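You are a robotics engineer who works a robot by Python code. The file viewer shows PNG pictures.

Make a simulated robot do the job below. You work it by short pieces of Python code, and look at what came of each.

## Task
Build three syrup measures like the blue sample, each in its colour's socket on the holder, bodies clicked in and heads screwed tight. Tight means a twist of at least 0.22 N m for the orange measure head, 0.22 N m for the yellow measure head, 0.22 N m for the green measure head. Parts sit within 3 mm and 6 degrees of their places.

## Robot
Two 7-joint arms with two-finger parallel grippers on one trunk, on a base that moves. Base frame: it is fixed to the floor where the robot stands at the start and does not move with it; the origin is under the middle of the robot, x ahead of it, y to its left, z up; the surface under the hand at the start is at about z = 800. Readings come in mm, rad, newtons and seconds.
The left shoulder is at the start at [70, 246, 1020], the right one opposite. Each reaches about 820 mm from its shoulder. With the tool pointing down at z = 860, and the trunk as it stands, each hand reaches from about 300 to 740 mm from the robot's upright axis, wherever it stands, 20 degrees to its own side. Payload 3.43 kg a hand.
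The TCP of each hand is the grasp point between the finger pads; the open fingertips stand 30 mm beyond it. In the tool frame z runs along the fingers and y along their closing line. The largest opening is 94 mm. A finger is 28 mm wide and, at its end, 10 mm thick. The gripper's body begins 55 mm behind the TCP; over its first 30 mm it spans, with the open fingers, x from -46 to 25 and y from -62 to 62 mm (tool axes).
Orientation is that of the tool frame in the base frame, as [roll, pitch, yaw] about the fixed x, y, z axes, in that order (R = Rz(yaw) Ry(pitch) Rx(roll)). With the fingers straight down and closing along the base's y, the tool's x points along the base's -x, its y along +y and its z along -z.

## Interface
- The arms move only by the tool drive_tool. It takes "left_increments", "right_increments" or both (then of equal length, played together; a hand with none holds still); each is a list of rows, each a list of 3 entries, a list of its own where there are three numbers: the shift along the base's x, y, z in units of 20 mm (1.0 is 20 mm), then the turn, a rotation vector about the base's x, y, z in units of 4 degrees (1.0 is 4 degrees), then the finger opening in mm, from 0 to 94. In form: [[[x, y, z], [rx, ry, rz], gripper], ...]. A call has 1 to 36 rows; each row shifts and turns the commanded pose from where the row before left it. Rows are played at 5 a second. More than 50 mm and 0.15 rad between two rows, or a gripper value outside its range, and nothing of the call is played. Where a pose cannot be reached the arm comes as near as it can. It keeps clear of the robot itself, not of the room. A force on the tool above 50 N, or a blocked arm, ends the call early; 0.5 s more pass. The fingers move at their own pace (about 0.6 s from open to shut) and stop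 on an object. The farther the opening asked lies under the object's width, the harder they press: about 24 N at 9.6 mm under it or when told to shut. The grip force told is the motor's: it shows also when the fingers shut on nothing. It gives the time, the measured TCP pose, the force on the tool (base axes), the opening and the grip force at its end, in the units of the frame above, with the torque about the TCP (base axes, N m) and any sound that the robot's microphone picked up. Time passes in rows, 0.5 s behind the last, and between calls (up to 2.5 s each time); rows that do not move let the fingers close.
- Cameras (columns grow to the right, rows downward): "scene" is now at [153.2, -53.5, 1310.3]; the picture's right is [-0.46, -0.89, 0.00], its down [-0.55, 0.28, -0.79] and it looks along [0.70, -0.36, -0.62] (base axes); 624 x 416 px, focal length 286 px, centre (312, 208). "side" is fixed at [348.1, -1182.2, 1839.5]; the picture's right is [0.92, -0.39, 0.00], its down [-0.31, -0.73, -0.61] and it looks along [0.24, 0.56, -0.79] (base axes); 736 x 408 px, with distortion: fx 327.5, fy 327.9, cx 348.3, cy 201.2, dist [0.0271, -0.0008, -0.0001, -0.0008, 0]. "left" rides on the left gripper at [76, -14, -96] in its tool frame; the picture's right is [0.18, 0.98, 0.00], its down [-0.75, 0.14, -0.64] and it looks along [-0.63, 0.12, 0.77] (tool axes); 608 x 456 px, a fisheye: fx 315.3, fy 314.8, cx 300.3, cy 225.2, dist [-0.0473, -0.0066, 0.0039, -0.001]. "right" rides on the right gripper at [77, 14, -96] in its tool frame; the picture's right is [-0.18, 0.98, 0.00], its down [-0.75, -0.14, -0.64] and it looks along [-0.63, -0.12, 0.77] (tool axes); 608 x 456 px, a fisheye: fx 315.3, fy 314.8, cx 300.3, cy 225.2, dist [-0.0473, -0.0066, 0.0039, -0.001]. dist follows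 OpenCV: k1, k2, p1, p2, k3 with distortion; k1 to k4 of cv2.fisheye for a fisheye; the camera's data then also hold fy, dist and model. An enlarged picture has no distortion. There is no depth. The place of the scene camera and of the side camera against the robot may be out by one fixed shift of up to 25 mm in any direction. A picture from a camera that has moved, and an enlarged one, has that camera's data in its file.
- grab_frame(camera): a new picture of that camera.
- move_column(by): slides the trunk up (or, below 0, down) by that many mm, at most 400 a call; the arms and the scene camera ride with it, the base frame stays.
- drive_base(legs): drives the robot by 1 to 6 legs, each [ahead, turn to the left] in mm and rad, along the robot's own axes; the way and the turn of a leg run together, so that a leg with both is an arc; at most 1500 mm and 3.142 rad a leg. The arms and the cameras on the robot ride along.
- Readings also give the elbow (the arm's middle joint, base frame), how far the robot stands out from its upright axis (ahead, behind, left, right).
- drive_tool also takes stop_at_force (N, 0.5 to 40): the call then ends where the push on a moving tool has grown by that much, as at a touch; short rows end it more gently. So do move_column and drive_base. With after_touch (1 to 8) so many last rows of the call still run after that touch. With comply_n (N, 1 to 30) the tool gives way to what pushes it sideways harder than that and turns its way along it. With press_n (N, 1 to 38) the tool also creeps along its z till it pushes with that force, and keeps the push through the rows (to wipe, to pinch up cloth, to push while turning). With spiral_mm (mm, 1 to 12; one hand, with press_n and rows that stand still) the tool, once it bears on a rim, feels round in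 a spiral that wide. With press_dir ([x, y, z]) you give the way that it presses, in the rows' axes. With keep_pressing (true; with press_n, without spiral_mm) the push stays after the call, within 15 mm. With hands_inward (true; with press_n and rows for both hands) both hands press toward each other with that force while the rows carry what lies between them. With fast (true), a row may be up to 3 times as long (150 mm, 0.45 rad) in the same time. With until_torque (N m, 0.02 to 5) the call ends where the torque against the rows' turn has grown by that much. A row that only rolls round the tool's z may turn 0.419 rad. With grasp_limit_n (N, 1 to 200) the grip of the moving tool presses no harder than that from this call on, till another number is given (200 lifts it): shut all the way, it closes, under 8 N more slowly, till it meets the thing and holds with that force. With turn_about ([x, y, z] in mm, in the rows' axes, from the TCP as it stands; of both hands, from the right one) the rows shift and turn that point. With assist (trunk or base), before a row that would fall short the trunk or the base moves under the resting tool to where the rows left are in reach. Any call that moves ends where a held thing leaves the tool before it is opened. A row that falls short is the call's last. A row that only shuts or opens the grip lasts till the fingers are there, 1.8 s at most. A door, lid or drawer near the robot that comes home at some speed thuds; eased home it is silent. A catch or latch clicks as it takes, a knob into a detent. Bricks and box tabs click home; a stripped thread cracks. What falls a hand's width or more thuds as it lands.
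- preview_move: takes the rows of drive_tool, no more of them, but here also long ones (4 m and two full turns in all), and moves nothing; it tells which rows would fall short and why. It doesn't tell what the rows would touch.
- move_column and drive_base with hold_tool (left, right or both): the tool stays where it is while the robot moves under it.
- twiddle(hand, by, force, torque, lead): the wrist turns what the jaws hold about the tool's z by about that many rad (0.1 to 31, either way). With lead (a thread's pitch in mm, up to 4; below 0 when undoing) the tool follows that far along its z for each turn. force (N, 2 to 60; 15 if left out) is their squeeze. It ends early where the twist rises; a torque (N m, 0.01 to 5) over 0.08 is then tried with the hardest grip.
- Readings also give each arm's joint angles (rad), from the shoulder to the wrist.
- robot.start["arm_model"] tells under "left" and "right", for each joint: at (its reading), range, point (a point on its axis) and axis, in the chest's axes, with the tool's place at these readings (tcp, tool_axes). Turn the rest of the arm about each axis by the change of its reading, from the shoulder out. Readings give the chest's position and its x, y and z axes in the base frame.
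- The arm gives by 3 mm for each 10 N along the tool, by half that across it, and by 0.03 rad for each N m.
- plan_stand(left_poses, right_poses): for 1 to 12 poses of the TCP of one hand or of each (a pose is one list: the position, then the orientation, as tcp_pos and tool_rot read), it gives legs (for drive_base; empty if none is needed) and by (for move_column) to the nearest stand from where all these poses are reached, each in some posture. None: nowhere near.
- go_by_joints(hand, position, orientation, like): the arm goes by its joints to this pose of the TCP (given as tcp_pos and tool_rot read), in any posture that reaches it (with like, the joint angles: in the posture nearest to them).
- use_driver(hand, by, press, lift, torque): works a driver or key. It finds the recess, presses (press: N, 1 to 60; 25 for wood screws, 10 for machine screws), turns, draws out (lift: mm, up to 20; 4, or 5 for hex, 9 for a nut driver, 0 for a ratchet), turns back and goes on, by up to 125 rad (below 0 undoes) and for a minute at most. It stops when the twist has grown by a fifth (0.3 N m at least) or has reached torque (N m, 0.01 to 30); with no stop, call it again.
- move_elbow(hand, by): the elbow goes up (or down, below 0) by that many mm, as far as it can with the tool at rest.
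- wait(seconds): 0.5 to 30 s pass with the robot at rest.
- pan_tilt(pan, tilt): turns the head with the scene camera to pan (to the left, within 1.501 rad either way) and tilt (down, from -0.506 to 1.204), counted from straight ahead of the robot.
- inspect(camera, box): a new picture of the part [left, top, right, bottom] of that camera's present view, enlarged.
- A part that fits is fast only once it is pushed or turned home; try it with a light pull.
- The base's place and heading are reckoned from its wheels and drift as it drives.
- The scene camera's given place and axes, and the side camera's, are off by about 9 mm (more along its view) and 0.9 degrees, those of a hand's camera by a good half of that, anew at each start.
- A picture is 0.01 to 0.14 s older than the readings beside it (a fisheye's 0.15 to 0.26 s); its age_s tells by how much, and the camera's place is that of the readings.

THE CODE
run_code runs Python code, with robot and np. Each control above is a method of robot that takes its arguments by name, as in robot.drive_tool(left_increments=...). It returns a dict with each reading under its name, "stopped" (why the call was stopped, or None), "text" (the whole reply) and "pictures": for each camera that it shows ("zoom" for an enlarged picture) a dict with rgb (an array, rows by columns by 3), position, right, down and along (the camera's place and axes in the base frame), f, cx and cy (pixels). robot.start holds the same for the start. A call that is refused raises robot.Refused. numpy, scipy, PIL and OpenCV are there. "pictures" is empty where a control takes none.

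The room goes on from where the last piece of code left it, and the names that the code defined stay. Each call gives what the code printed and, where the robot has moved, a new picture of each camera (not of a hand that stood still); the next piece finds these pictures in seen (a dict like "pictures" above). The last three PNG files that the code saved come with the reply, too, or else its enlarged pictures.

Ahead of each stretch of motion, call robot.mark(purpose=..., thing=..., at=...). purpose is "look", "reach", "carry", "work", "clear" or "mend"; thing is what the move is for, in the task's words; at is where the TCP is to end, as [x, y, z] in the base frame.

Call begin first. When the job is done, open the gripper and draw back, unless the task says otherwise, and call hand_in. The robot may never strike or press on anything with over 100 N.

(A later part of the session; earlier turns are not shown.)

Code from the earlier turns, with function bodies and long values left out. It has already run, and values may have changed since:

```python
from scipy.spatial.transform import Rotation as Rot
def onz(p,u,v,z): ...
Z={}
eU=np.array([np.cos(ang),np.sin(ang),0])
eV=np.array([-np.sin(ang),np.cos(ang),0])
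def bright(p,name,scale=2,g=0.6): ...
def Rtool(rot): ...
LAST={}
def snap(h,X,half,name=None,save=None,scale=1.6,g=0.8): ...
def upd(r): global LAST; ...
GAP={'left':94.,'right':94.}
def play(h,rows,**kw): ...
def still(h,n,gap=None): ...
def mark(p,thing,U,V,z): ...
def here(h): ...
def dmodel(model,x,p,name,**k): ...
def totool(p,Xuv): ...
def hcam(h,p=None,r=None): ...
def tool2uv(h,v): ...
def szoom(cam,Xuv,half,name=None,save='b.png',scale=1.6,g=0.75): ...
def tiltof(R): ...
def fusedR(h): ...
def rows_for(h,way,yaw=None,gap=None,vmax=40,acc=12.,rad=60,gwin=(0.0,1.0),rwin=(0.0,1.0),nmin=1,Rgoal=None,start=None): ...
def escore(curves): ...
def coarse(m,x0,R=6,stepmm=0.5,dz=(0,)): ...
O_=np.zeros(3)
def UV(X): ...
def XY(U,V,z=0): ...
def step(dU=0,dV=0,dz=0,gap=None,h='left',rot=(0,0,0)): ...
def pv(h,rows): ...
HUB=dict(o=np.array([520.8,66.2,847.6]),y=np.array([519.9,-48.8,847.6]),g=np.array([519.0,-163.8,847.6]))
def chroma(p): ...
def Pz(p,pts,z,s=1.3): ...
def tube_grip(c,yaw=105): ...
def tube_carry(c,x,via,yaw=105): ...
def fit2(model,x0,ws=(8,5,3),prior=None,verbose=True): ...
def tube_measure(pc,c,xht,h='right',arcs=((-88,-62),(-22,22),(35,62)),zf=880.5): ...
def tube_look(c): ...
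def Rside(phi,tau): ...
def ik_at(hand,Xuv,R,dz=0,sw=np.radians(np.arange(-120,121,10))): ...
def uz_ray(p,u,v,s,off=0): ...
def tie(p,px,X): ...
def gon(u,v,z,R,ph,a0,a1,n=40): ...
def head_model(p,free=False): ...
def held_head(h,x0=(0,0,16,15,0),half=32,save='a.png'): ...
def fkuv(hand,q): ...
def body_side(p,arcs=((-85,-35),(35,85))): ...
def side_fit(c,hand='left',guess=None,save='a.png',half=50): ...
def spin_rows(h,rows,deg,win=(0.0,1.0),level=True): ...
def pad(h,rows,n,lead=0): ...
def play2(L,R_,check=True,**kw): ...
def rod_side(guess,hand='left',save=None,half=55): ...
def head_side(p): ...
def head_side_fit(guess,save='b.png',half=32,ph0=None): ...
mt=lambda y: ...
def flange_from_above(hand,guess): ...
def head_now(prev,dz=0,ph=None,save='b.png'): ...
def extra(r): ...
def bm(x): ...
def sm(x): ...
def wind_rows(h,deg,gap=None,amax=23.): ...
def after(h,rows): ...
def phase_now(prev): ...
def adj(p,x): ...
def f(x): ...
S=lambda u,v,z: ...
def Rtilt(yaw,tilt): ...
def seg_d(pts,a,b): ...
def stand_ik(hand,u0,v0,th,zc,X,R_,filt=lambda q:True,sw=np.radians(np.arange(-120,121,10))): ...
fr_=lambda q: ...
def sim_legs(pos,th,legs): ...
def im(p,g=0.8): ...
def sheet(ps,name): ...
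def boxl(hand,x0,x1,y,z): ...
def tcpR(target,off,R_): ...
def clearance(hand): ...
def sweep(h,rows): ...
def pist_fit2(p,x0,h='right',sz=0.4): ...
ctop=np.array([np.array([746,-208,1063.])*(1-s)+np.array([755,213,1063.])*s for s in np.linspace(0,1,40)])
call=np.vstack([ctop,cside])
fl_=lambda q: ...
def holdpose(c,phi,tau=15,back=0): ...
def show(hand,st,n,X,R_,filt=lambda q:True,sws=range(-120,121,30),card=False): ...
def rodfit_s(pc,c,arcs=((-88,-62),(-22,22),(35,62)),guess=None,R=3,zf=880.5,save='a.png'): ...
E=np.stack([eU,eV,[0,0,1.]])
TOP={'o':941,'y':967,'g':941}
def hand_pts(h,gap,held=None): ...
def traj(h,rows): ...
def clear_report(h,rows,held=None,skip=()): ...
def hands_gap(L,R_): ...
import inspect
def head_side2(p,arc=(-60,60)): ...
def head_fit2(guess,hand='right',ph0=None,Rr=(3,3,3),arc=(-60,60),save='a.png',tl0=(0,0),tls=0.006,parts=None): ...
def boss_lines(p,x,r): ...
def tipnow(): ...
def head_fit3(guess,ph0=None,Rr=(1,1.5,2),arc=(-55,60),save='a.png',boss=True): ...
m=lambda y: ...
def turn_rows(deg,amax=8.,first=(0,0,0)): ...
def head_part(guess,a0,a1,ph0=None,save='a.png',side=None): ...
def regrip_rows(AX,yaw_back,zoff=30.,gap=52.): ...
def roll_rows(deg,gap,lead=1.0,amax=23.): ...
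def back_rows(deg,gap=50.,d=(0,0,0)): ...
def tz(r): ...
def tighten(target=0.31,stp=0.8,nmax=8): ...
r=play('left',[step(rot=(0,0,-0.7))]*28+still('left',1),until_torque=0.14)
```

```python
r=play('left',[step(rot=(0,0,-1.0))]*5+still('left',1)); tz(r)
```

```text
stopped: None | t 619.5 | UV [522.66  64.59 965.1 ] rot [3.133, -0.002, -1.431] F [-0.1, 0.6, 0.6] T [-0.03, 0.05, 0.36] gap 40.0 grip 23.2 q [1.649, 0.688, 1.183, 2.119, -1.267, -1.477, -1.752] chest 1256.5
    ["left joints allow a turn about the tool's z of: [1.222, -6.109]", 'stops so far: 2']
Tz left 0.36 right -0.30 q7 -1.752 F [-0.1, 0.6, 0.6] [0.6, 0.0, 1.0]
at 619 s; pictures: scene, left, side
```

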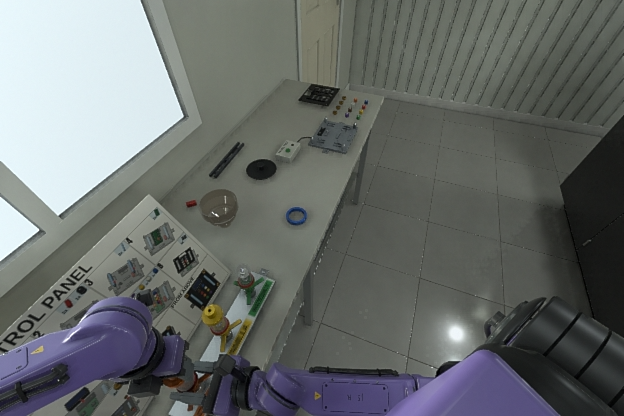

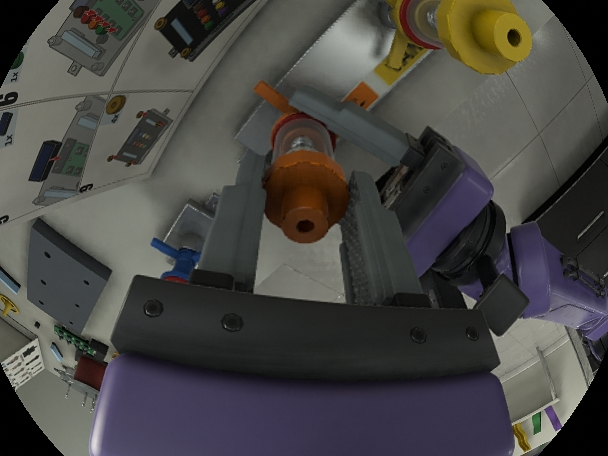

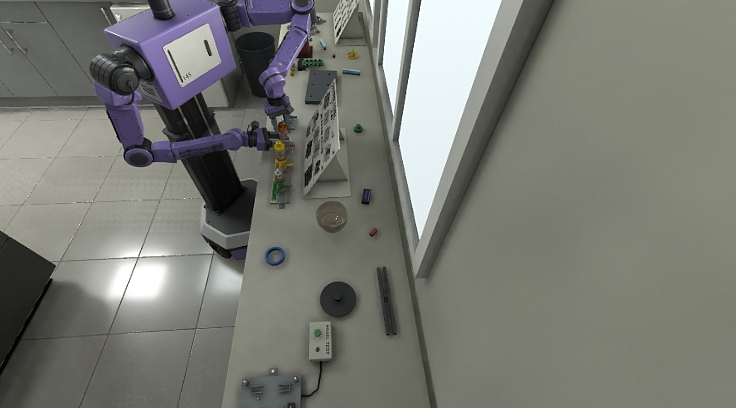

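```python
TOP['o']=967
p1=szoom('side',(800,150,900),260,name='cardback',save='a.png',scale=1.5)
p2=szoom('side',(780,-200,900),260,name='cardnear',save='b.png',scale=1.5)
p3=szoom('side',(851,199,810),70,name='gh',save='c.png',scale=1.5)
print(ctop[[0,-1]], call.shape if hasattr(call,'shape') else call); print(list(Z.keys()))
```

```text
[[ 746. -208. 1063.]
 [ 755.  213. 1063.]] (60, 3)
['s1_tray', 's1_tube', 's1_sample', 's1_legs', 's1_hand', 'L_f1', 'L_f2', 'L_all', 'R_f1', 'R_f2', 'R_all', 'L_hold', 'R_hold', 's1_hold', 'L1_full', 'R1_full', 'L1_p3', 'R1_rings', 'R1_p2', 'R1_p1', 'L1_gh', 'L1_oh', 'ly_a', 'ly_b', 'lg_a', 'lo_b', 'lg_b', 's2_tray', 'ly_c', 'ly_d', 'ly_e', 'ly_f', 'sy_a', 'so_a', 'sg_a', 'ly_g', 'ly_h', 'sample_a', 'bo_a', 'bg_a', 'by_a', 'sample_b', 'sample_c', 's3_sp', 'sp3_a', 'gh_a', 'p3_a', 'sp2_a', 'oh_a', 'sample_d', 't3_r', 'side_base', 'r1_a', 'r2_a', 'R_g1', 'R_g2', 'ring_h2', 'r3view', 'yh_a', 'sd1', 'sd2', 'sd3', 'sd4', 'p2a', 'sd5', 'sd6', 'yh_b', 'sd7', 'sd8', 'sd9', 'pA', 'pB', 'pC', 'pT', 'pT2', 'sc1', 'sc2', 'cardback', 'cardnear', 'gh']
at 619 s; pictures: a.png, b.png, c.png
```

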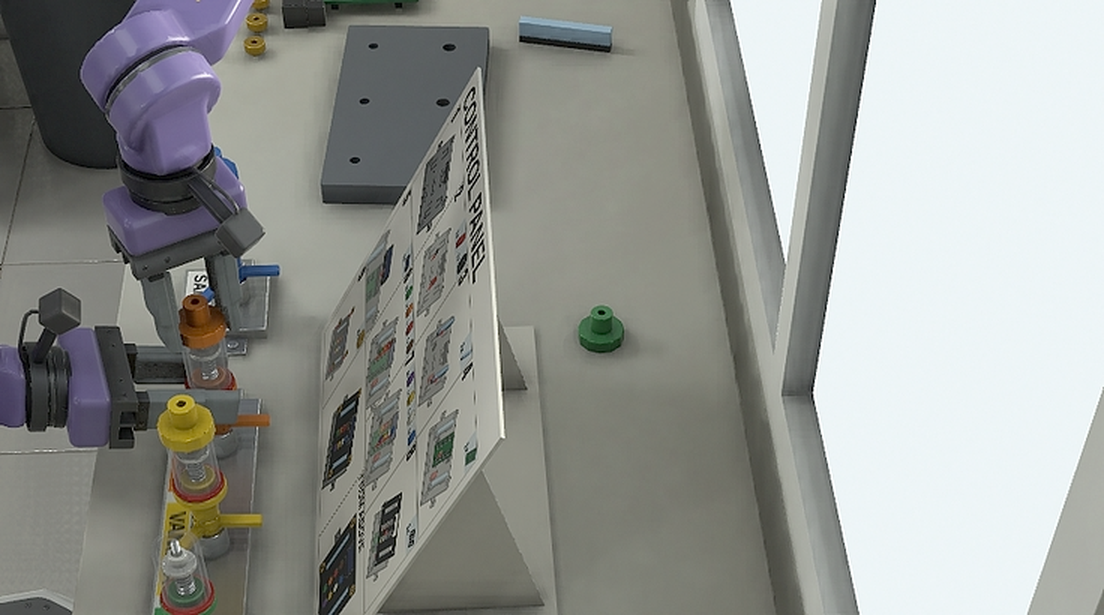

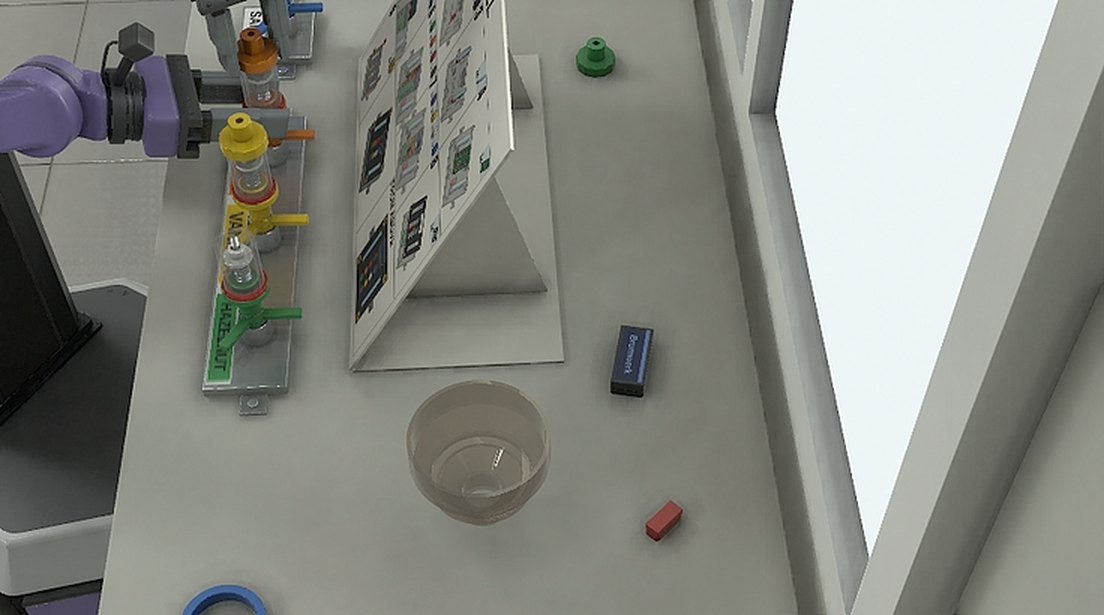

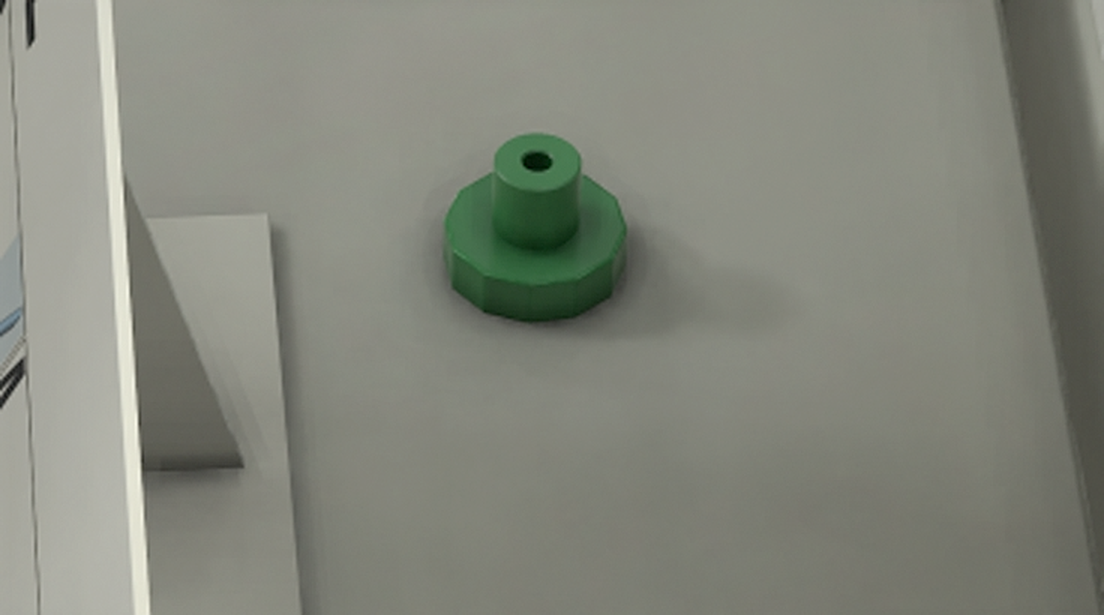

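```python
p=chroma(Z['gh']); m=head_model(p)
best=None
c0=UV(onz(p,[536/1.5,255/1.5],806)) if False else None
xs=[]
for ph in np.arange(0,30,3.):
    x0=coarse(m,np.array([845,203,800,ph]),R=12,stepmm=1.0); xs.append((escore(m(x0)),x0))
x0=max(xs,key=lambda a:a[0])[1]; xG=fit2(m,x0,ws=(5,3,2),prior=lambda x:[(x[2]-800)/0.1]); dmodel(m,xG,p,'a.png',scale=1.5)
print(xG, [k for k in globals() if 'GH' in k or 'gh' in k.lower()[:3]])
GHp=np.array([851.5,199,799.])
for dz in (0,-50,-100):
  for yaw,tilt in ((-90,0),(-90,5),(-90,8),(-90,12),(-120,5),(-120,8),(-120,12),(-150,8)):
    R_=Rtilt(yaw,tilt); T=tcpR(GHp,[0,0,35],R_); W=UV(XY(*T)-190*R_[:,2]); out=[]
    for s in ik_at('left',T,R_,dz=dz,sw=np.radians([-100,-90,-80,-70,-60,-50])):
        if s[1][5]<0: out.append((s[0],round(seg_d(ctop,s[2],W)),round(s[1][6],1)))
    print(dz,yaw,tilt,W.round(),out)
```

```text
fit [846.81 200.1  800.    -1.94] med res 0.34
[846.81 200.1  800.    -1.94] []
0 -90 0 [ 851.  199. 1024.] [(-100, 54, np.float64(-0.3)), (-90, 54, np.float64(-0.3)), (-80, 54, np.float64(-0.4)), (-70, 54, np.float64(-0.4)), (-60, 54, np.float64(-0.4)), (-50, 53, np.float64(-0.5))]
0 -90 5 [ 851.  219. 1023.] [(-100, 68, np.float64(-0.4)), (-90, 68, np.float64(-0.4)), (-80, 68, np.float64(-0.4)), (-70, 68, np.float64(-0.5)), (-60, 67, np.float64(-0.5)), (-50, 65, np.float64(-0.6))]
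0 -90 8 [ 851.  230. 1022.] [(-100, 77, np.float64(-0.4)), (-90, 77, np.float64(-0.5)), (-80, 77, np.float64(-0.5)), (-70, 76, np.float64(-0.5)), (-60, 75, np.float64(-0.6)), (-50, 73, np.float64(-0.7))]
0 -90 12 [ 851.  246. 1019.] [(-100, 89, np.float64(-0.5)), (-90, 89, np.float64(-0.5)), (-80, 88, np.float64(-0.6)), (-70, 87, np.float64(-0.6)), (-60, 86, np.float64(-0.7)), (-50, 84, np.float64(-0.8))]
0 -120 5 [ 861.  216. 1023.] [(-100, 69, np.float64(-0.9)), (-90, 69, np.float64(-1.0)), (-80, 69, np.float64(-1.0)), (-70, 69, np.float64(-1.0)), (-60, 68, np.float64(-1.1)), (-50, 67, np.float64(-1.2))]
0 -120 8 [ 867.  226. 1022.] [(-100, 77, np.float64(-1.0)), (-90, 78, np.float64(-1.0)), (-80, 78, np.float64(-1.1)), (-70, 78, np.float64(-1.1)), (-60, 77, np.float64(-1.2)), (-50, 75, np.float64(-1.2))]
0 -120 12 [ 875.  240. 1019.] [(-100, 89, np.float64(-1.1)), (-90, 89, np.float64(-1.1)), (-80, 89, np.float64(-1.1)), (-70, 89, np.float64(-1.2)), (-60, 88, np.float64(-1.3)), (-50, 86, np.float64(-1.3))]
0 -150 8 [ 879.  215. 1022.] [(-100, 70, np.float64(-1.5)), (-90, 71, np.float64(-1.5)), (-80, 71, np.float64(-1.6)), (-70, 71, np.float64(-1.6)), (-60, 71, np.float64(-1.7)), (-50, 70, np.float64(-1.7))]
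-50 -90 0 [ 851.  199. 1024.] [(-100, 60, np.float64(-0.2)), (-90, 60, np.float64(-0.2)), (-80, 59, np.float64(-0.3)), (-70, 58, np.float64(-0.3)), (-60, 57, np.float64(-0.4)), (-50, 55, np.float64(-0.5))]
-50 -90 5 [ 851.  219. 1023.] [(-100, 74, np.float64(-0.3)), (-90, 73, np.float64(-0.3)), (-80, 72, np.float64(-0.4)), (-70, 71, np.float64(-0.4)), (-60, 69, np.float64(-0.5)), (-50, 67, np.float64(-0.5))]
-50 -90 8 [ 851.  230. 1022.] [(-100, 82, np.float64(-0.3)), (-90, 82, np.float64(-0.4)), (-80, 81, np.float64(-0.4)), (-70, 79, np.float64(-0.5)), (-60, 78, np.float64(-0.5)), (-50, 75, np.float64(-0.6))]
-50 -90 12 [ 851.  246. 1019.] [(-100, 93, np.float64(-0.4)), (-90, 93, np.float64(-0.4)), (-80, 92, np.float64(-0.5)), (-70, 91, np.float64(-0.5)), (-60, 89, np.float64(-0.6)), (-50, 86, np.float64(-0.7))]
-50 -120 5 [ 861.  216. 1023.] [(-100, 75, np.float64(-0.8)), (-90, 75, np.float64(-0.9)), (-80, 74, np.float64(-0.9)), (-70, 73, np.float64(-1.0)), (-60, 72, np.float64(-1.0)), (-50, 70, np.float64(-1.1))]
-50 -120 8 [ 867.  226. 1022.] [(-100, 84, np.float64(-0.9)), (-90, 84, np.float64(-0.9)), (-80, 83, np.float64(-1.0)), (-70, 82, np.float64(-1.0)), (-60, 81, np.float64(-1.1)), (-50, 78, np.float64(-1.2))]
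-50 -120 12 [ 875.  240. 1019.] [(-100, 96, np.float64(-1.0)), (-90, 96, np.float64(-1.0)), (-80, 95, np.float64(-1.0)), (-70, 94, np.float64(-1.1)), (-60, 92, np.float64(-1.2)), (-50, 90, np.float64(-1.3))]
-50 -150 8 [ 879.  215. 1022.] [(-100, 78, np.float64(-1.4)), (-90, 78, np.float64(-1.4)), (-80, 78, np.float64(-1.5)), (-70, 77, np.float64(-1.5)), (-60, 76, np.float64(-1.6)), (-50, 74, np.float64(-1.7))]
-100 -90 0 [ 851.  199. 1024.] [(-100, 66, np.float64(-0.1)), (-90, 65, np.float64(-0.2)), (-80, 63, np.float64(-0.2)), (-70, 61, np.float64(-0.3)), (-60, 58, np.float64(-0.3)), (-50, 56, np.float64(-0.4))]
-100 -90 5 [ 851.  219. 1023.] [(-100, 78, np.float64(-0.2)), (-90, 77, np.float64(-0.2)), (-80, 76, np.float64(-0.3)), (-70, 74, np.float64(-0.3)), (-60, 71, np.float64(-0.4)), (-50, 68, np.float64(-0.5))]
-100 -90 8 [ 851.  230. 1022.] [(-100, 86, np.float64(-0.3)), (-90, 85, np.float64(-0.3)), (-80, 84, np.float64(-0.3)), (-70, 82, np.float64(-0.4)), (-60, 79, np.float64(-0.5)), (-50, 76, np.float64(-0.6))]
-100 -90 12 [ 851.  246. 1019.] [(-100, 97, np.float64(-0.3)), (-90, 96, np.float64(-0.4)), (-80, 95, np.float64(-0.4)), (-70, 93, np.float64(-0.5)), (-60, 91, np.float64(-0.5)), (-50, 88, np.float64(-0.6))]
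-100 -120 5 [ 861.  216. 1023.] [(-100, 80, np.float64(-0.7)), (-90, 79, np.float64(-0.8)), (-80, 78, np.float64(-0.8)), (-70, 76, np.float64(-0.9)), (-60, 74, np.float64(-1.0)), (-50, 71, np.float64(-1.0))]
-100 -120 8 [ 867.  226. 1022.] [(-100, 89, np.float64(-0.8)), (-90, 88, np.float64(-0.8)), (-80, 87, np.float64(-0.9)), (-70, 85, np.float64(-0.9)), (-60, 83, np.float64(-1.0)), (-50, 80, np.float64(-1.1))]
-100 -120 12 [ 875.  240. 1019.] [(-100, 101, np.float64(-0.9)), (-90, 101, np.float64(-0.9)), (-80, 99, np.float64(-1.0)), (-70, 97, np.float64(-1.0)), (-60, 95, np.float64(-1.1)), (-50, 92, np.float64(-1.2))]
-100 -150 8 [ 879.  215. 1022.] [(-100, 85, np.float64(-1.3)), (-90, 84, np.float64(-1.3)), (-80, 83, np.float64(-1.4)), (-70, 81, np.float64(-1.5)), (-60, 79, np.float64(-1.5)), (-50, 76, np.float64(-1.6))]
at 619 s; pictures: a.png
```

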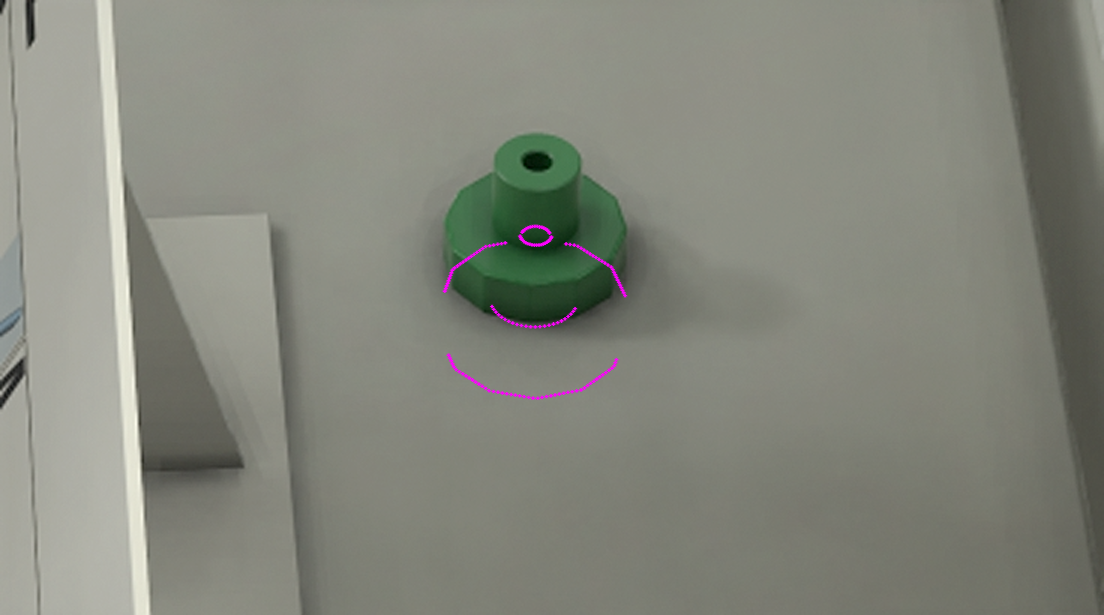

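```python
xs=[]
for ph in np.arange(0,30,3.):
    x0=coarse(m,np.array([850,228,800,ph]),R=8,stepmm=1.0); xs.append((escore(m(x0)),x0))
x0=max(xs,key=lambda a:a[0])[1]; xG=fit2(m,x0,ws=(5,3,2),prior=lambda x:[(x[2]-800)/0.1]); a1=dmodel(m,xG,p,'a.png',scale=1.5)
pc=Z['cardback']
for nm,px,z in (('card corner',(479,68),1063),('base corner',(534,326),802),('near corner',(503,438),1063),('orange top',(196,301),967),('yellow top',(181,403),967)):
    try: print(nm,onz(pc,np.array(px)/1.5,z))
    except Exception as e: print(nm,e)
print(UV(pc['position']))
bright(Z['gh_a'],'b.png',1.2,0.8)
```

```text
fit [848.98 225.78 799.99  -7.41] med res 0.21
card corner onz() missing 1 required positional argument: 'z'
base corner onz() missing 1 required positional argument: 'z'
near corner onz() missing 1 required positional argument: 'z'
orange top onz() missing 1 required positional argument: 'z'
yellow top onz() missing 1 required positional argument: 'z'
[  738.71 -1005.3   1839.5 ]
at 619 s; pictures: a.png, b.png
```

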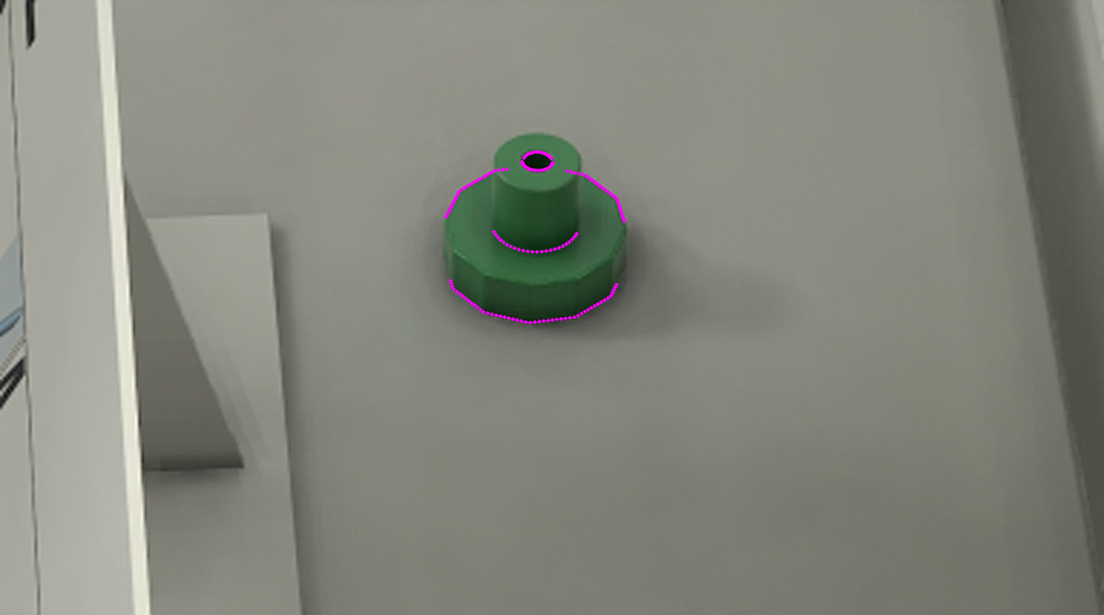

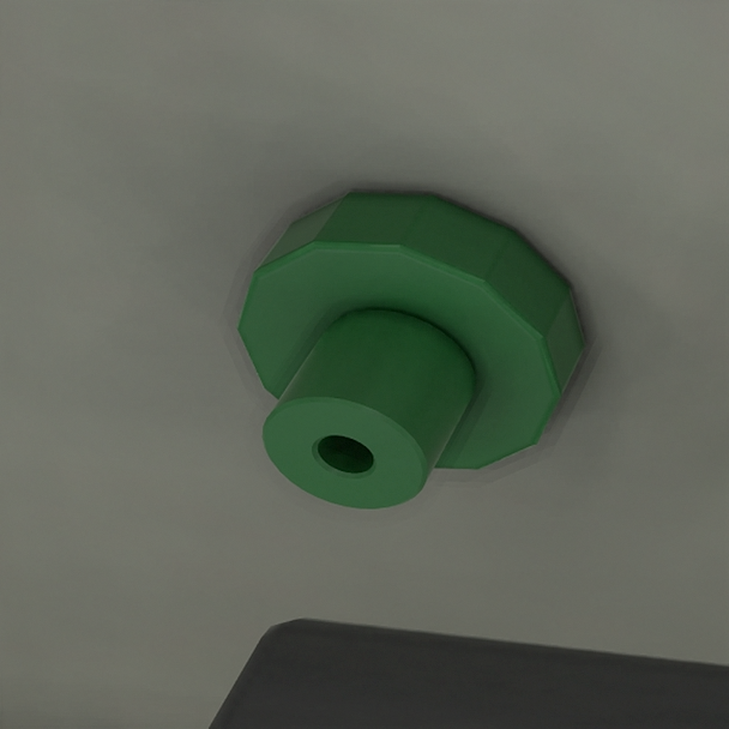

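```python
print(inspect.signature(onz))
for nm,px,z in (('card corner',(479,68),1063),('base corner',(534,326),802),('near corner',(503,438),1063),('orange top',(196,301),967),('yellow top',(181,403),967),('green top',(602,313),830)):
    print(nm,onz(pc,px[0]/1.5,px[1]/1.5,z))
RG=Rtilt(-112,12); Tg=tcpR(GHp,[0,0,36],RG); Th=tcpR(GHp,[0,0,36+50],RG); print(Tg,Th)
print(tiltof(Rot.from_matrix(fusedR('left'))),here('left'),here('right'),LAST['right_joint angles'],UV(LAST['right_elbow']))
Pg,RHg=holdpose(HUB['g'],-10); print(Pg)
for s in ik_at('right',Pg,RHg,sw=np.radians(np.arange(-180,181,15))): print(s[0],s[1],s[2].round())
```

```text
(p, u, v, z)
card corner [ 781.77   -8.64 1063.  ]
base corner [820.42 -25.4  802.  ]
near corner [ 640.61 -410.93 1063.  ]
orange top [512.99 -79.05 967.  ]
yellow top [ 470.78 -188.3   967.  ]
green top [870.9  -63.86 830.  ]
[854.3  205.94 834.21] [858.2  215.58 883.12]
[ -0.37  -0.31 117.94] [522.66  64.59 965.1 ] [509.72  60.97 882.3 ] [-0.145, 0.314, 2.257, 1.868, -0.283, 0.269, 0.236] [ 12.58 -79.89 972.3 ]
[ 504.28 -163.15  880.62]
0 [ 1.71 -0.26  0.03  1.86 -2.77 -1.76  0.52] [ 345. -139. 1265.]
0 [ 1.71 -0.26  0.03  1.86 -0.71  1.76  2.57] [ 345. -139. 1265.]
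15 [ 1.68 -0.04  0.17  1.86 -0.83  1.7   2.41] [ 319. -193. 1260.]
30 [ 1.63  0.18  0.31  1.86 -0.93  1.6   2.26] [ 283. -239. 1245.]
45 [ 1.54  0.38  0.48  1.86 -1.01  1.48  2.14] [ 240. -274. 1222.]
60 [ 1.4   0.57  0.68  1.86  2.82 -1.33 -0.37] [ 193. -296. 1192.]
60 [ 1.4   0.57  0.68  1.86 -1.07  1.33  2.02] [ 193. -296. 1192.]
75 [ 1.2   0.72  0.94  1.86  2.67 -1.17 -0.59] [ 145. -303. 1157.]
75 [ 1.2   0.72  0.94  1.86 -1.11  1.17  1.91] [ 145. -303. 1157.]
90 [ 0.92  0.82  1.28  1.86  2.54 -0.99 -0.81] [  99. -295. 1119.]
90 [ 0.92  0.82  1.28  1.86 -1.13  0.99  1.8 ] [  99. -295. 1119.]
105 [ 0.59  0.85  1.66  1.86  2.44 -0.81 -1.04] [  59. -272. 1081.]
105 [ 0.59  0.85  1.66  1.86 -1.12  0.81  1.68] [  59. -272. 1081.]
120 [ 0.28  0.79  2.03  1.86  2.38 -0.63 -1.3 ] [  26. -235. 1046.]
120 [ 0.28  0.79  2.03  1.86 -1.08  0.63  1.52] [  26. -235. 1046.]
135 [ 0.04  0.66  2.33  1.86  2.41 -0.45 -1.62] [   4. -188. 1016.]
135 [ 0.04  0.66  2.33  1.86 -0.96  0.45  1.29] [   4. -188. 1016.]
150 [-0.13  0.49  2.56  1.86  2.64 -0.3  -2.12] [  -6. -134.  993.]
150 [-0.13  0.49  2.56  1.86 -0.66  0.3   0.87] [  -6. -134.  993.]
at 619 s; pictures: none, as the robot has not moved
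```

```python
for nm,px,z in (('card corner',(479,68),1063),('base corner',(534,326),802),('near corner',(503,438),1063),('orange top',(196,301),967),('yellow top',(181,403),967),('green top',(602,313),830)):
    print(nm,UV(onz(pc,px[0]/1.5,px[1]/1.5,z)))
def arm_clear(rows,sws=(-90,-70,-50),pts=None):
    out=[]
    for T,R_,c in traj('left',rows)[::2]+traj('left',rows)[-1:]:
        Tu=UV(T); W=UV(T-190*R_[:,2]); ds=[seg_d(call if pts is None else pts,s[2],W) for s in ik_at('left',Tu,R_,sw=np.radians(sws)) if s[1][5]<0]
        out.append(round(min(ds)) if ds else None)
    return out
# left: release, rise, over the card's end, down behind it
T0=here('left')
pre=[step(gap=46,rot=(0,0,0.5)),step(gap=56)]
GAP0=dict(GAP); GAP['left']=56.
wayL=[(T0[0],T0[1],1035),(610,215,1050),(735,345,1020),(850,300,945),tuple(Th)]
L=rows_for('left',wayL,vmax=36,acc=8,rad=70,Rgoal=Rtilt(118,0),nmin=24)
n=len(L); print(n)
# yaw +130 spread over the way once clear of the head, then the lean
L=spin_rows('left',L,130,win=(0.12,0.86))
GAP.update(GAP0)
Rend=after('left',pre+L); w=np.degrees(Rot.from_matrix(RG@Rend.T).as_rotvec()); print(w)
k0=int(n*0.55); ks=range(k0,n-2)
print([round(np.linalg.norm(np.array(r_[1])*4),1) for r_ in L])
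```

```text
card corner [ 746.78  245.62 1063.  ]
base corner [788.83 243.02 802.  ]
near corner [ 751.09 -180.71 1063.  ]
orange top [518.05  87.86 967.  ]
yellow top [515.58 -29.23 967.  ]
green top [849.38 224.05 830.  ]
24
[-9.1   8.44 -0.52]
[np.float64(0.0), np.float64(0.0), np.float64(0.0), np.float64(3.2), np.float64(6.3), np.float64(7.9), np.float64(7.9), np.float64(7.9), np.float64(7.9), np.float64(7.9), np.float64(7.9), np.float64(7.9), np.float64(7.9), np.float64(7.9), np.float64(7.9), np.float64(7.9), np.float64(7.9), np.float64(7.9), np.float64(7.9), np.float64(6.3), np.float64(3.2), np.float64(0.0), np.float64(0.0), np.float64(0.0)]
at 619 s; pictures: none, as the robot has not moved
```

```python
def sm(t,a,b):
    s=np.clip((t-a)/(b-a),0,1); e=0.2   # trapezoid speed
    f=np.where(s<e,s*s/(2*e),np.where(s>1-e,1-e-(1-s)**2/(2*e),s-e/2))/(1-e); return f
def set_rot(rows,R0,y0,y1,t0,t1,ywin,twin):
    n=len(rows); ts=np.arange(n+1)/n
    Rs=[Rtilt(y0+(y1-y0)*float(sm(t,*ywin)),t0+(t1-t0)*float(sm(t,*twin))) for t in ts]
    err=Rot.from_matrix(R0@Rs[0].T).as_rotvec()
    Rs=[Rot.from_rotvec(err*(1-t)).as_matrix()@R_ for t,R_ in zip(ts,Rs)]
    out=[[list(a),[float(x) for x in np.degrees(Rot.from_matrix(Rs[i+1]@Rs[i].T).as_rotvec())/4],c] for i,(a,b,c) in enumerate(rows)]
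    print('max turn/row',max(np.linalg.norm(r_[1])*4 for r_ in out)); return out
GAP['left']=56.; L=rows_for('left',wayL,vmax=36,acc=8,rad=70,nmin=26); GAP.update(GAP0)
Rpre=after('left',pre)
L=pre+set_rot(L,Rpre,-241.5,-112,0,12,(0.1,0.95),(0.45,0.95))
ctop2=ctop+np.outer(np.linspace(0,1,len(ctop)),[0,8,0])
cedge=np.array([[602+150*s,221,803+260*s] for s in np.linspace(0,1,30)]); cpts=np.vstack([ctop2,cedge])
print(len(L),pv('left',L),clear_report('left',L)); print(arm_clear(L,pts=cpts))
# right: open, draw back, across, in to the green flange
P0=here('right'); zr=fusedR('right')[:,2]; zu=np.array([zr@eU,zr@eV,zr[2]]); zg=np.array([RHg[:,2]@eU,RHg[:,2]@eV,RHg[2,2]])
Pg2=Pg+[0,0,1.5]
preR=[step(gap=50,h='right'),step(gap=62,h='right')]
GAP['right']=62.
Rr=rows_for('right',[tuple(P0-zu*85),tuple(Pg2-zg*95),tuple(Pg2-zg*30)],vmax=26,acc=6,rad=45,Rgoal=RHg,rwin=(0.15,0.8),nmin=20); GAP.update(GAP0)
Rr=preR+Rr; print(len(Rr),pv('right',Rr),clear_report('right',Rr,skip=()))
n=len(L); RR=pad('right',Rr,n,lead=2); print(hands_gap(L,RR))
for k in 'oyg': print(k,[clear_report('right',Rr[:i+1],skip=[j for j in 'oyg' if j!=k])[0][k] for i in (1,4,8,12,16,len(Rr)-1)])
```

```text
max turn/row 7.414495948523517
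28 every row is in reach ({'o': 1, 'y': 65, 'g': 168, 'sample': 79, 'table': 50, 'card': 39, 'frame': 31}, 'wrist-shoulder', 302, 565)
[206, 207, 215, 230, 242, 240, 215, 189, 179, 163, 151, 132, 113, 102, 100]
22 every row is in reach ({'o': 3, 'y': 25, 'g': 11, 'sample': 106, 'table': 53, 'card': 78, 'frame': 408}, 'wrist-shoulder', 345, 420)
22
o [3, 3, 3, 3, 3, 3]
y [25, 25, 25, 25, 25, 25]
g [121, 121, 120, 55, 35, 11]
at 619 s; pictures: scene, side
```

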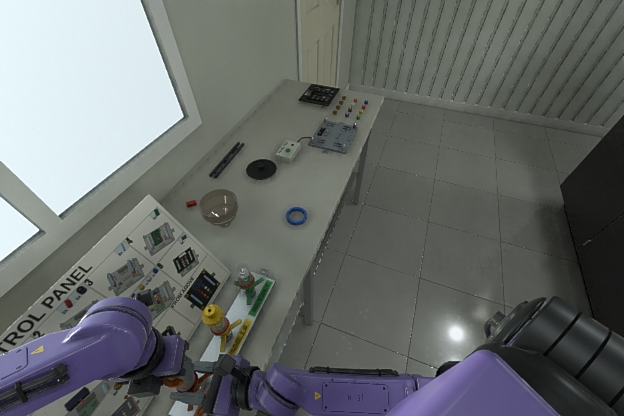

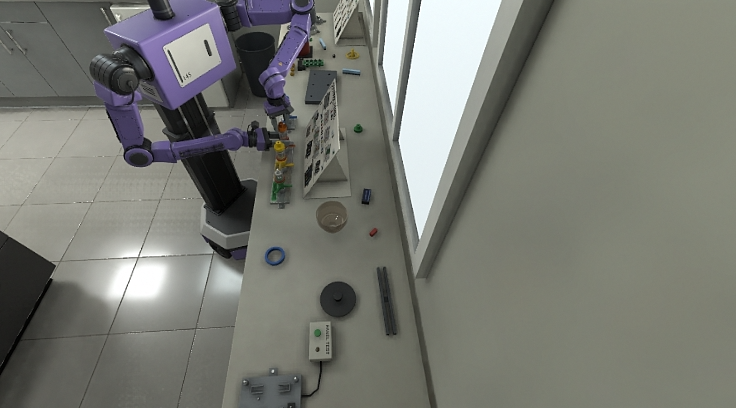

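```python
def perrow(h,rows,keys='oyg',held=None):
    out={k:[] for k in keys}
    for T,R_,c in traj(h,rows):
        Q=(T+hand_pts(h,c,held)@R_.T-O_)@E.T
        for k in keys:
            cc=HUB[k]; rr=np.hypot(Q[:,0]-cc[0],Q[:,1]-cc[1]); out[k].append(round(np.minimum(np.hypot(np.maximum(rr-21,0),np.maximum(Q[:,2]-TOP[k],0)),np.hypot(np.maximum(rr-48,0),np.maximum(Q[:,2]-850,0))).min()))
    return out
print(perrow('right',RR)); print(perrow('left',L,'o'))
```

```text
{'o': [0, 0, 3, 9, 9, 9, 9, 10, 16, 26, 35, 41, 48, 59, 76, 94, 114, 130, 139, 138, 136, 135, 135, 135, 135, 135, 135, 135], 'y': [31, 31, 30, 25, 25, 25, 26, 29, 30, 33, 35, 36, 38, 42, 42, 41, 44, 46, 44, 39, 34, 32, 31, 30, 30, 30, 30, 30], 'g': [121, 121, 121, 121, 121, 122, 124, 127, 130, 127, 120, 103, 85, 68, 55, 49, 47, 43, 35, 27, 19, 14, 12, 11, 11, 11, 11, 11]}
{'o': [1, 6, 6, 6, 6, 6, 21, 34, 41, 51, 75, 103, 135, 169, 206, 243, 278, 304, 317, 328, 329, 318, 307, 296, 288, 283, 281, 280]}
at 619 s; pictures: none, as the robot has not moved
```

```python
mark('clear','orange measure head',*(T0+[0,0,70]))
r=play2(L[:2],RR[:2],check=False) if False else None
mark('reach','green measure head',*Tg)
r=play2(L,RR); print(clearance('left'),UV(r['right_elbow']),tiltof(Rot.from_matrix(fusedR('left'))))
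```

```text
stopped: None | t 625.6 | UV [857.37 215.53 883.  ] rot [3.138, 0.209, 0.822] F [0.6, 0.7, 0.1] T [-0.02, 0.01, 0.0] gap 55.7 grip 0.0 q [1.555, 0.89, 0.96, 1.089, -0.71, -1.134, -1.073] chest 1256.2
stopped: None | t 625.6 | UV [ 475.45 -156.51  889.7 ] rot [-3.122, -1.309, -0.53] F [0.5, 0.4, -0.5] T [0.01, -0.03, 0.03] gap 61.8 grip 0.0 q [0.021, 0.787, 2.276, 1.965, -1.04, 0.518, 1.4] chest 1256.2
["left joints allow a turn about the tool's z of: [2.094, -4.712]", "right joints allow a turn about the tool's z of: [1.92, -4.712]", 'stops so far: 2']
('elbow', array([ 637.,  423., 1236.]), 'wrist', array([ 873.,  252., 1069.]), 'forearm to card top', 109, 'upper', 296) [ -15.21 -209.3  1033.7 ] [  -4.48  -11.03 -112.95]
at 626 s; pictures: scene, right, left, side
```

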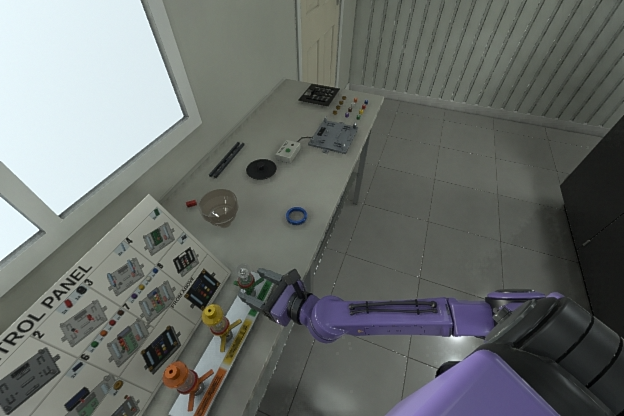

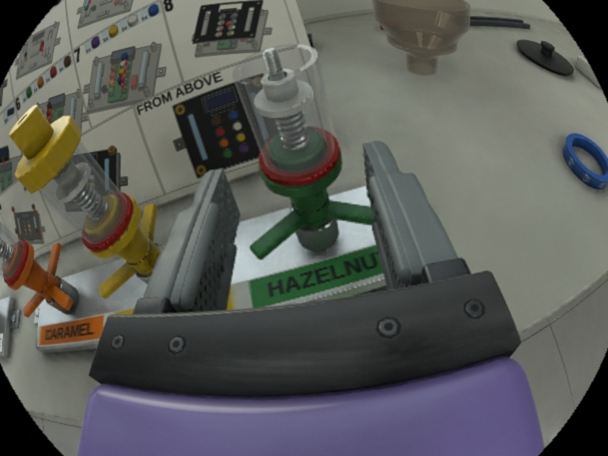

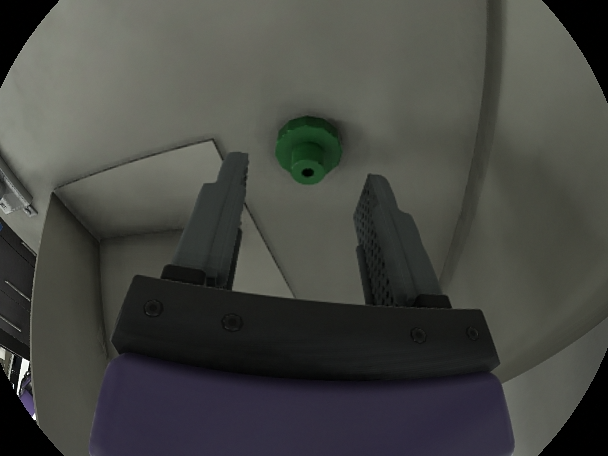

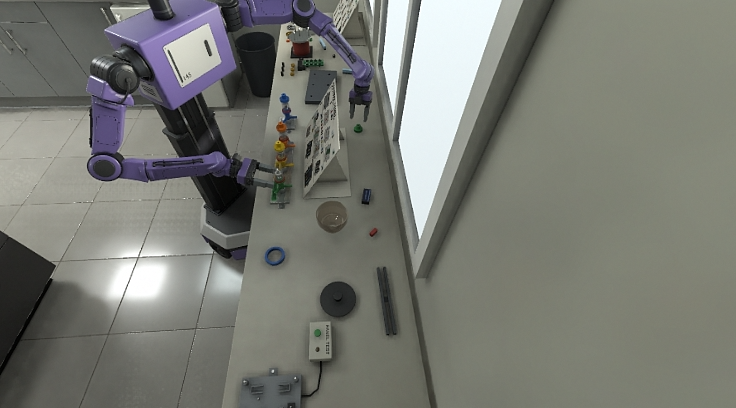

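```python
p=chroma(snap('left',XY(*(GHp+[0,0,12])),40)); m=head_model(p)
x=fit2(m,coarse(m,np.r_[GHp,-7.4],5,0.5,dz=(-2,0,2)),ws=(8,5,3)); dmodel(m,x,p,'a.png',scale=1.2); xGH=x; print(totool(p,x[:3]))
pl=hcam('left',robot.grab_frame(camera='left')['pictures']['left'])
print('base corner',UV(onz(pl,213,139,802)),'front corner',UV(onz(pl,54,190,802)))
xg,pg=side_fit('g',hand='right',guess=(518,-165.5,880.5),save='b.png'); print(totool(pg,xg[:3]))
p4=szoom('side',(800,260,1050),200,save='c.png',scale=1.4)
```

```text
fit [853.53 195.71 797.78  -7.76] med res 0.24
[-1.63  3.89 87.47]
base corner [794.73 215.55 802.  ] front corner [606.48 214.72 802.  ]
fit [ 520.2  -165.55  881.01    0.      0.  ] med res 0.22
[ 3.42  1.68 46.32]
at 626 s; pictures: a.png, b.png, c.png
```

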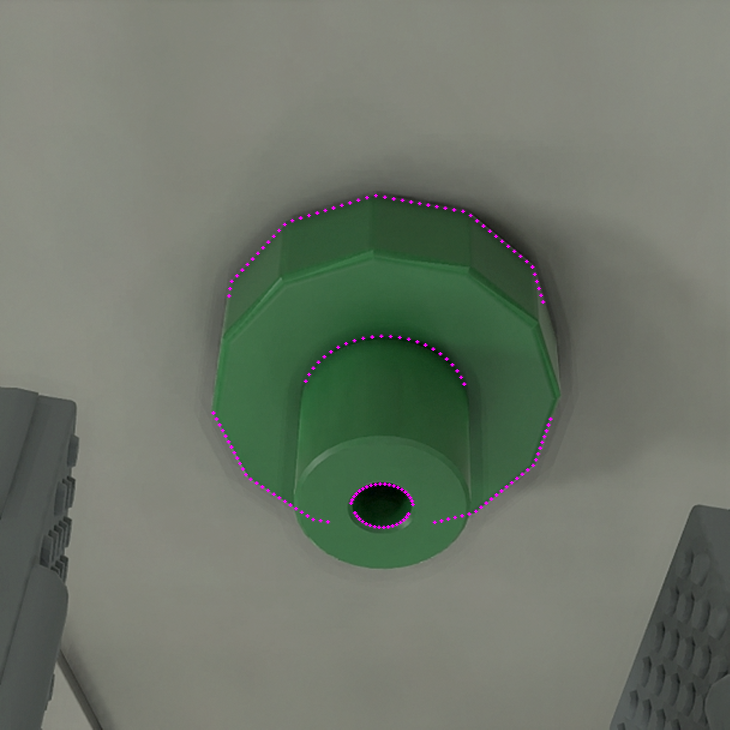

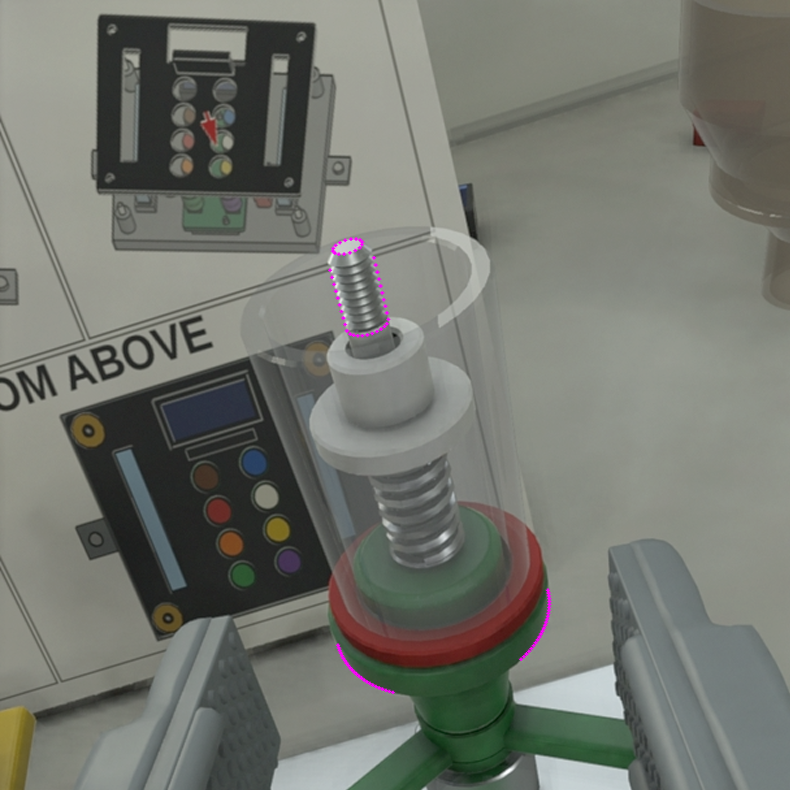

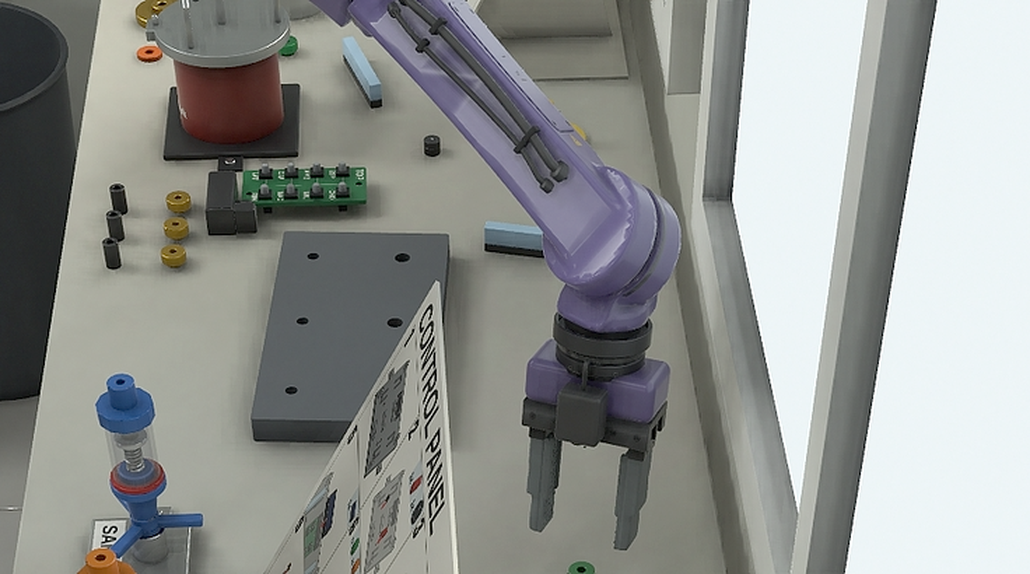

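```python
RGn=fusedR('left'); tg=tcpR(xGH[:3],[4.5,0,35.3],Rtool(LAST['left_tool_rot'])); T0=here('left'); print(tg)
L=rows_for('left',[tuple(T0+0.45*(tg-T0)+[1.2,-0.8,0]),tuple(tg)],gap=50,vmax=10,acc=4,nmin=7)
tr=tool2uv('right',totool(pg,xg[:3])-[2.2,0,13.2]); P0=here('right'); print(tr)
Rr=rows_for('right',[tuple(tr)],gap=56,vmax=8,acc=3,nmin=7)
n=max(len(L),len(Rr)); L=pad('left',L,n); Rr=pad('right',Rr,n)
print(arm_clear(L,pts=cpts),clear_report('left',L),perrow('right',Rr,'yg'))
r=play2(L,Rr,stop_at_force=6); print(clearance('left'))
p=chroma(snap('left',XY(*(xGH[:3]+[0,0,12])),36)); m=head_model(p); x=fit2(m,coarse(m,xGH,2,0.4,dz=(-1,0,1)),ws=(8,5,3)); dmodel(m,x,p,'a.png',scale=1.1); print(totool(p,x[:3])); xGH=x
xg2,a_=rod_side(xg[:3],hand='right',save='b.png'); print(totool(hcam('right'),xg2[:3]))
```

```text
[854.55 198.45 833.25]
[ 507.06 -163.38  882.3 ]
[99, 92, 84, 77, 75] ({'o': 268, 'y': 333, 'g': 413, 'sample': 236, 'table': 0, 'card': 73, 'frame': 31}, 'wrist-shoulder', 565, 583) {'y': [29, 29, 29, 28, 28, 28, 28, 28], 'g': [9, 8, 7, 7, 7, 7, 7, 7]}
stopped: None | t 628.4 | UV [854.13 197.44 833.6 ] rot [-3.138, 0.21, 0.822] F [0.0, 0.2, -0.5] T [0.01, 0.03, -0.02] gap 49.7 grip 0.0 q [1.405, 0.777, 1.009, 0.934, -0.684, -1.075, -1.14] chest 1253.7
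stopped: None | t 628.4 | UV [ 506.18 -165.59  882.5 ] rot [-3.119, -1.31, -0.53] F [0.3, 1.1, -0.6] T [0.0, 0.01, -0.02] gap 56.4 grip 0.0 q [0.164, 0.735, 2.185, 1.857, -1.011, 0.524, 1.421] chest 1253.7
["left joints allow a turn about the tool's z of: [1.92, -4.712]", "right joints allow a turn about the tool's z of: [2.094, -4.887]", 'stops so far: 2']
('elbow', array([ 635.,  391., 1201.]), 'wrist', array([ 869.,  235., 1018.]), 'forearm to card top', 82, 'upper', 255)
fit [853.37 195.56 798.39  -7.58] med res 0.35
[ 5.36  0.15 34.86]
fit [ 518.85 -167.69  881.18    0.      0.  ] med res 0.27
[ 2.04  0.06 12.74]
at 628 s; pictures: scene, right, left, side, a.png, b.png
```

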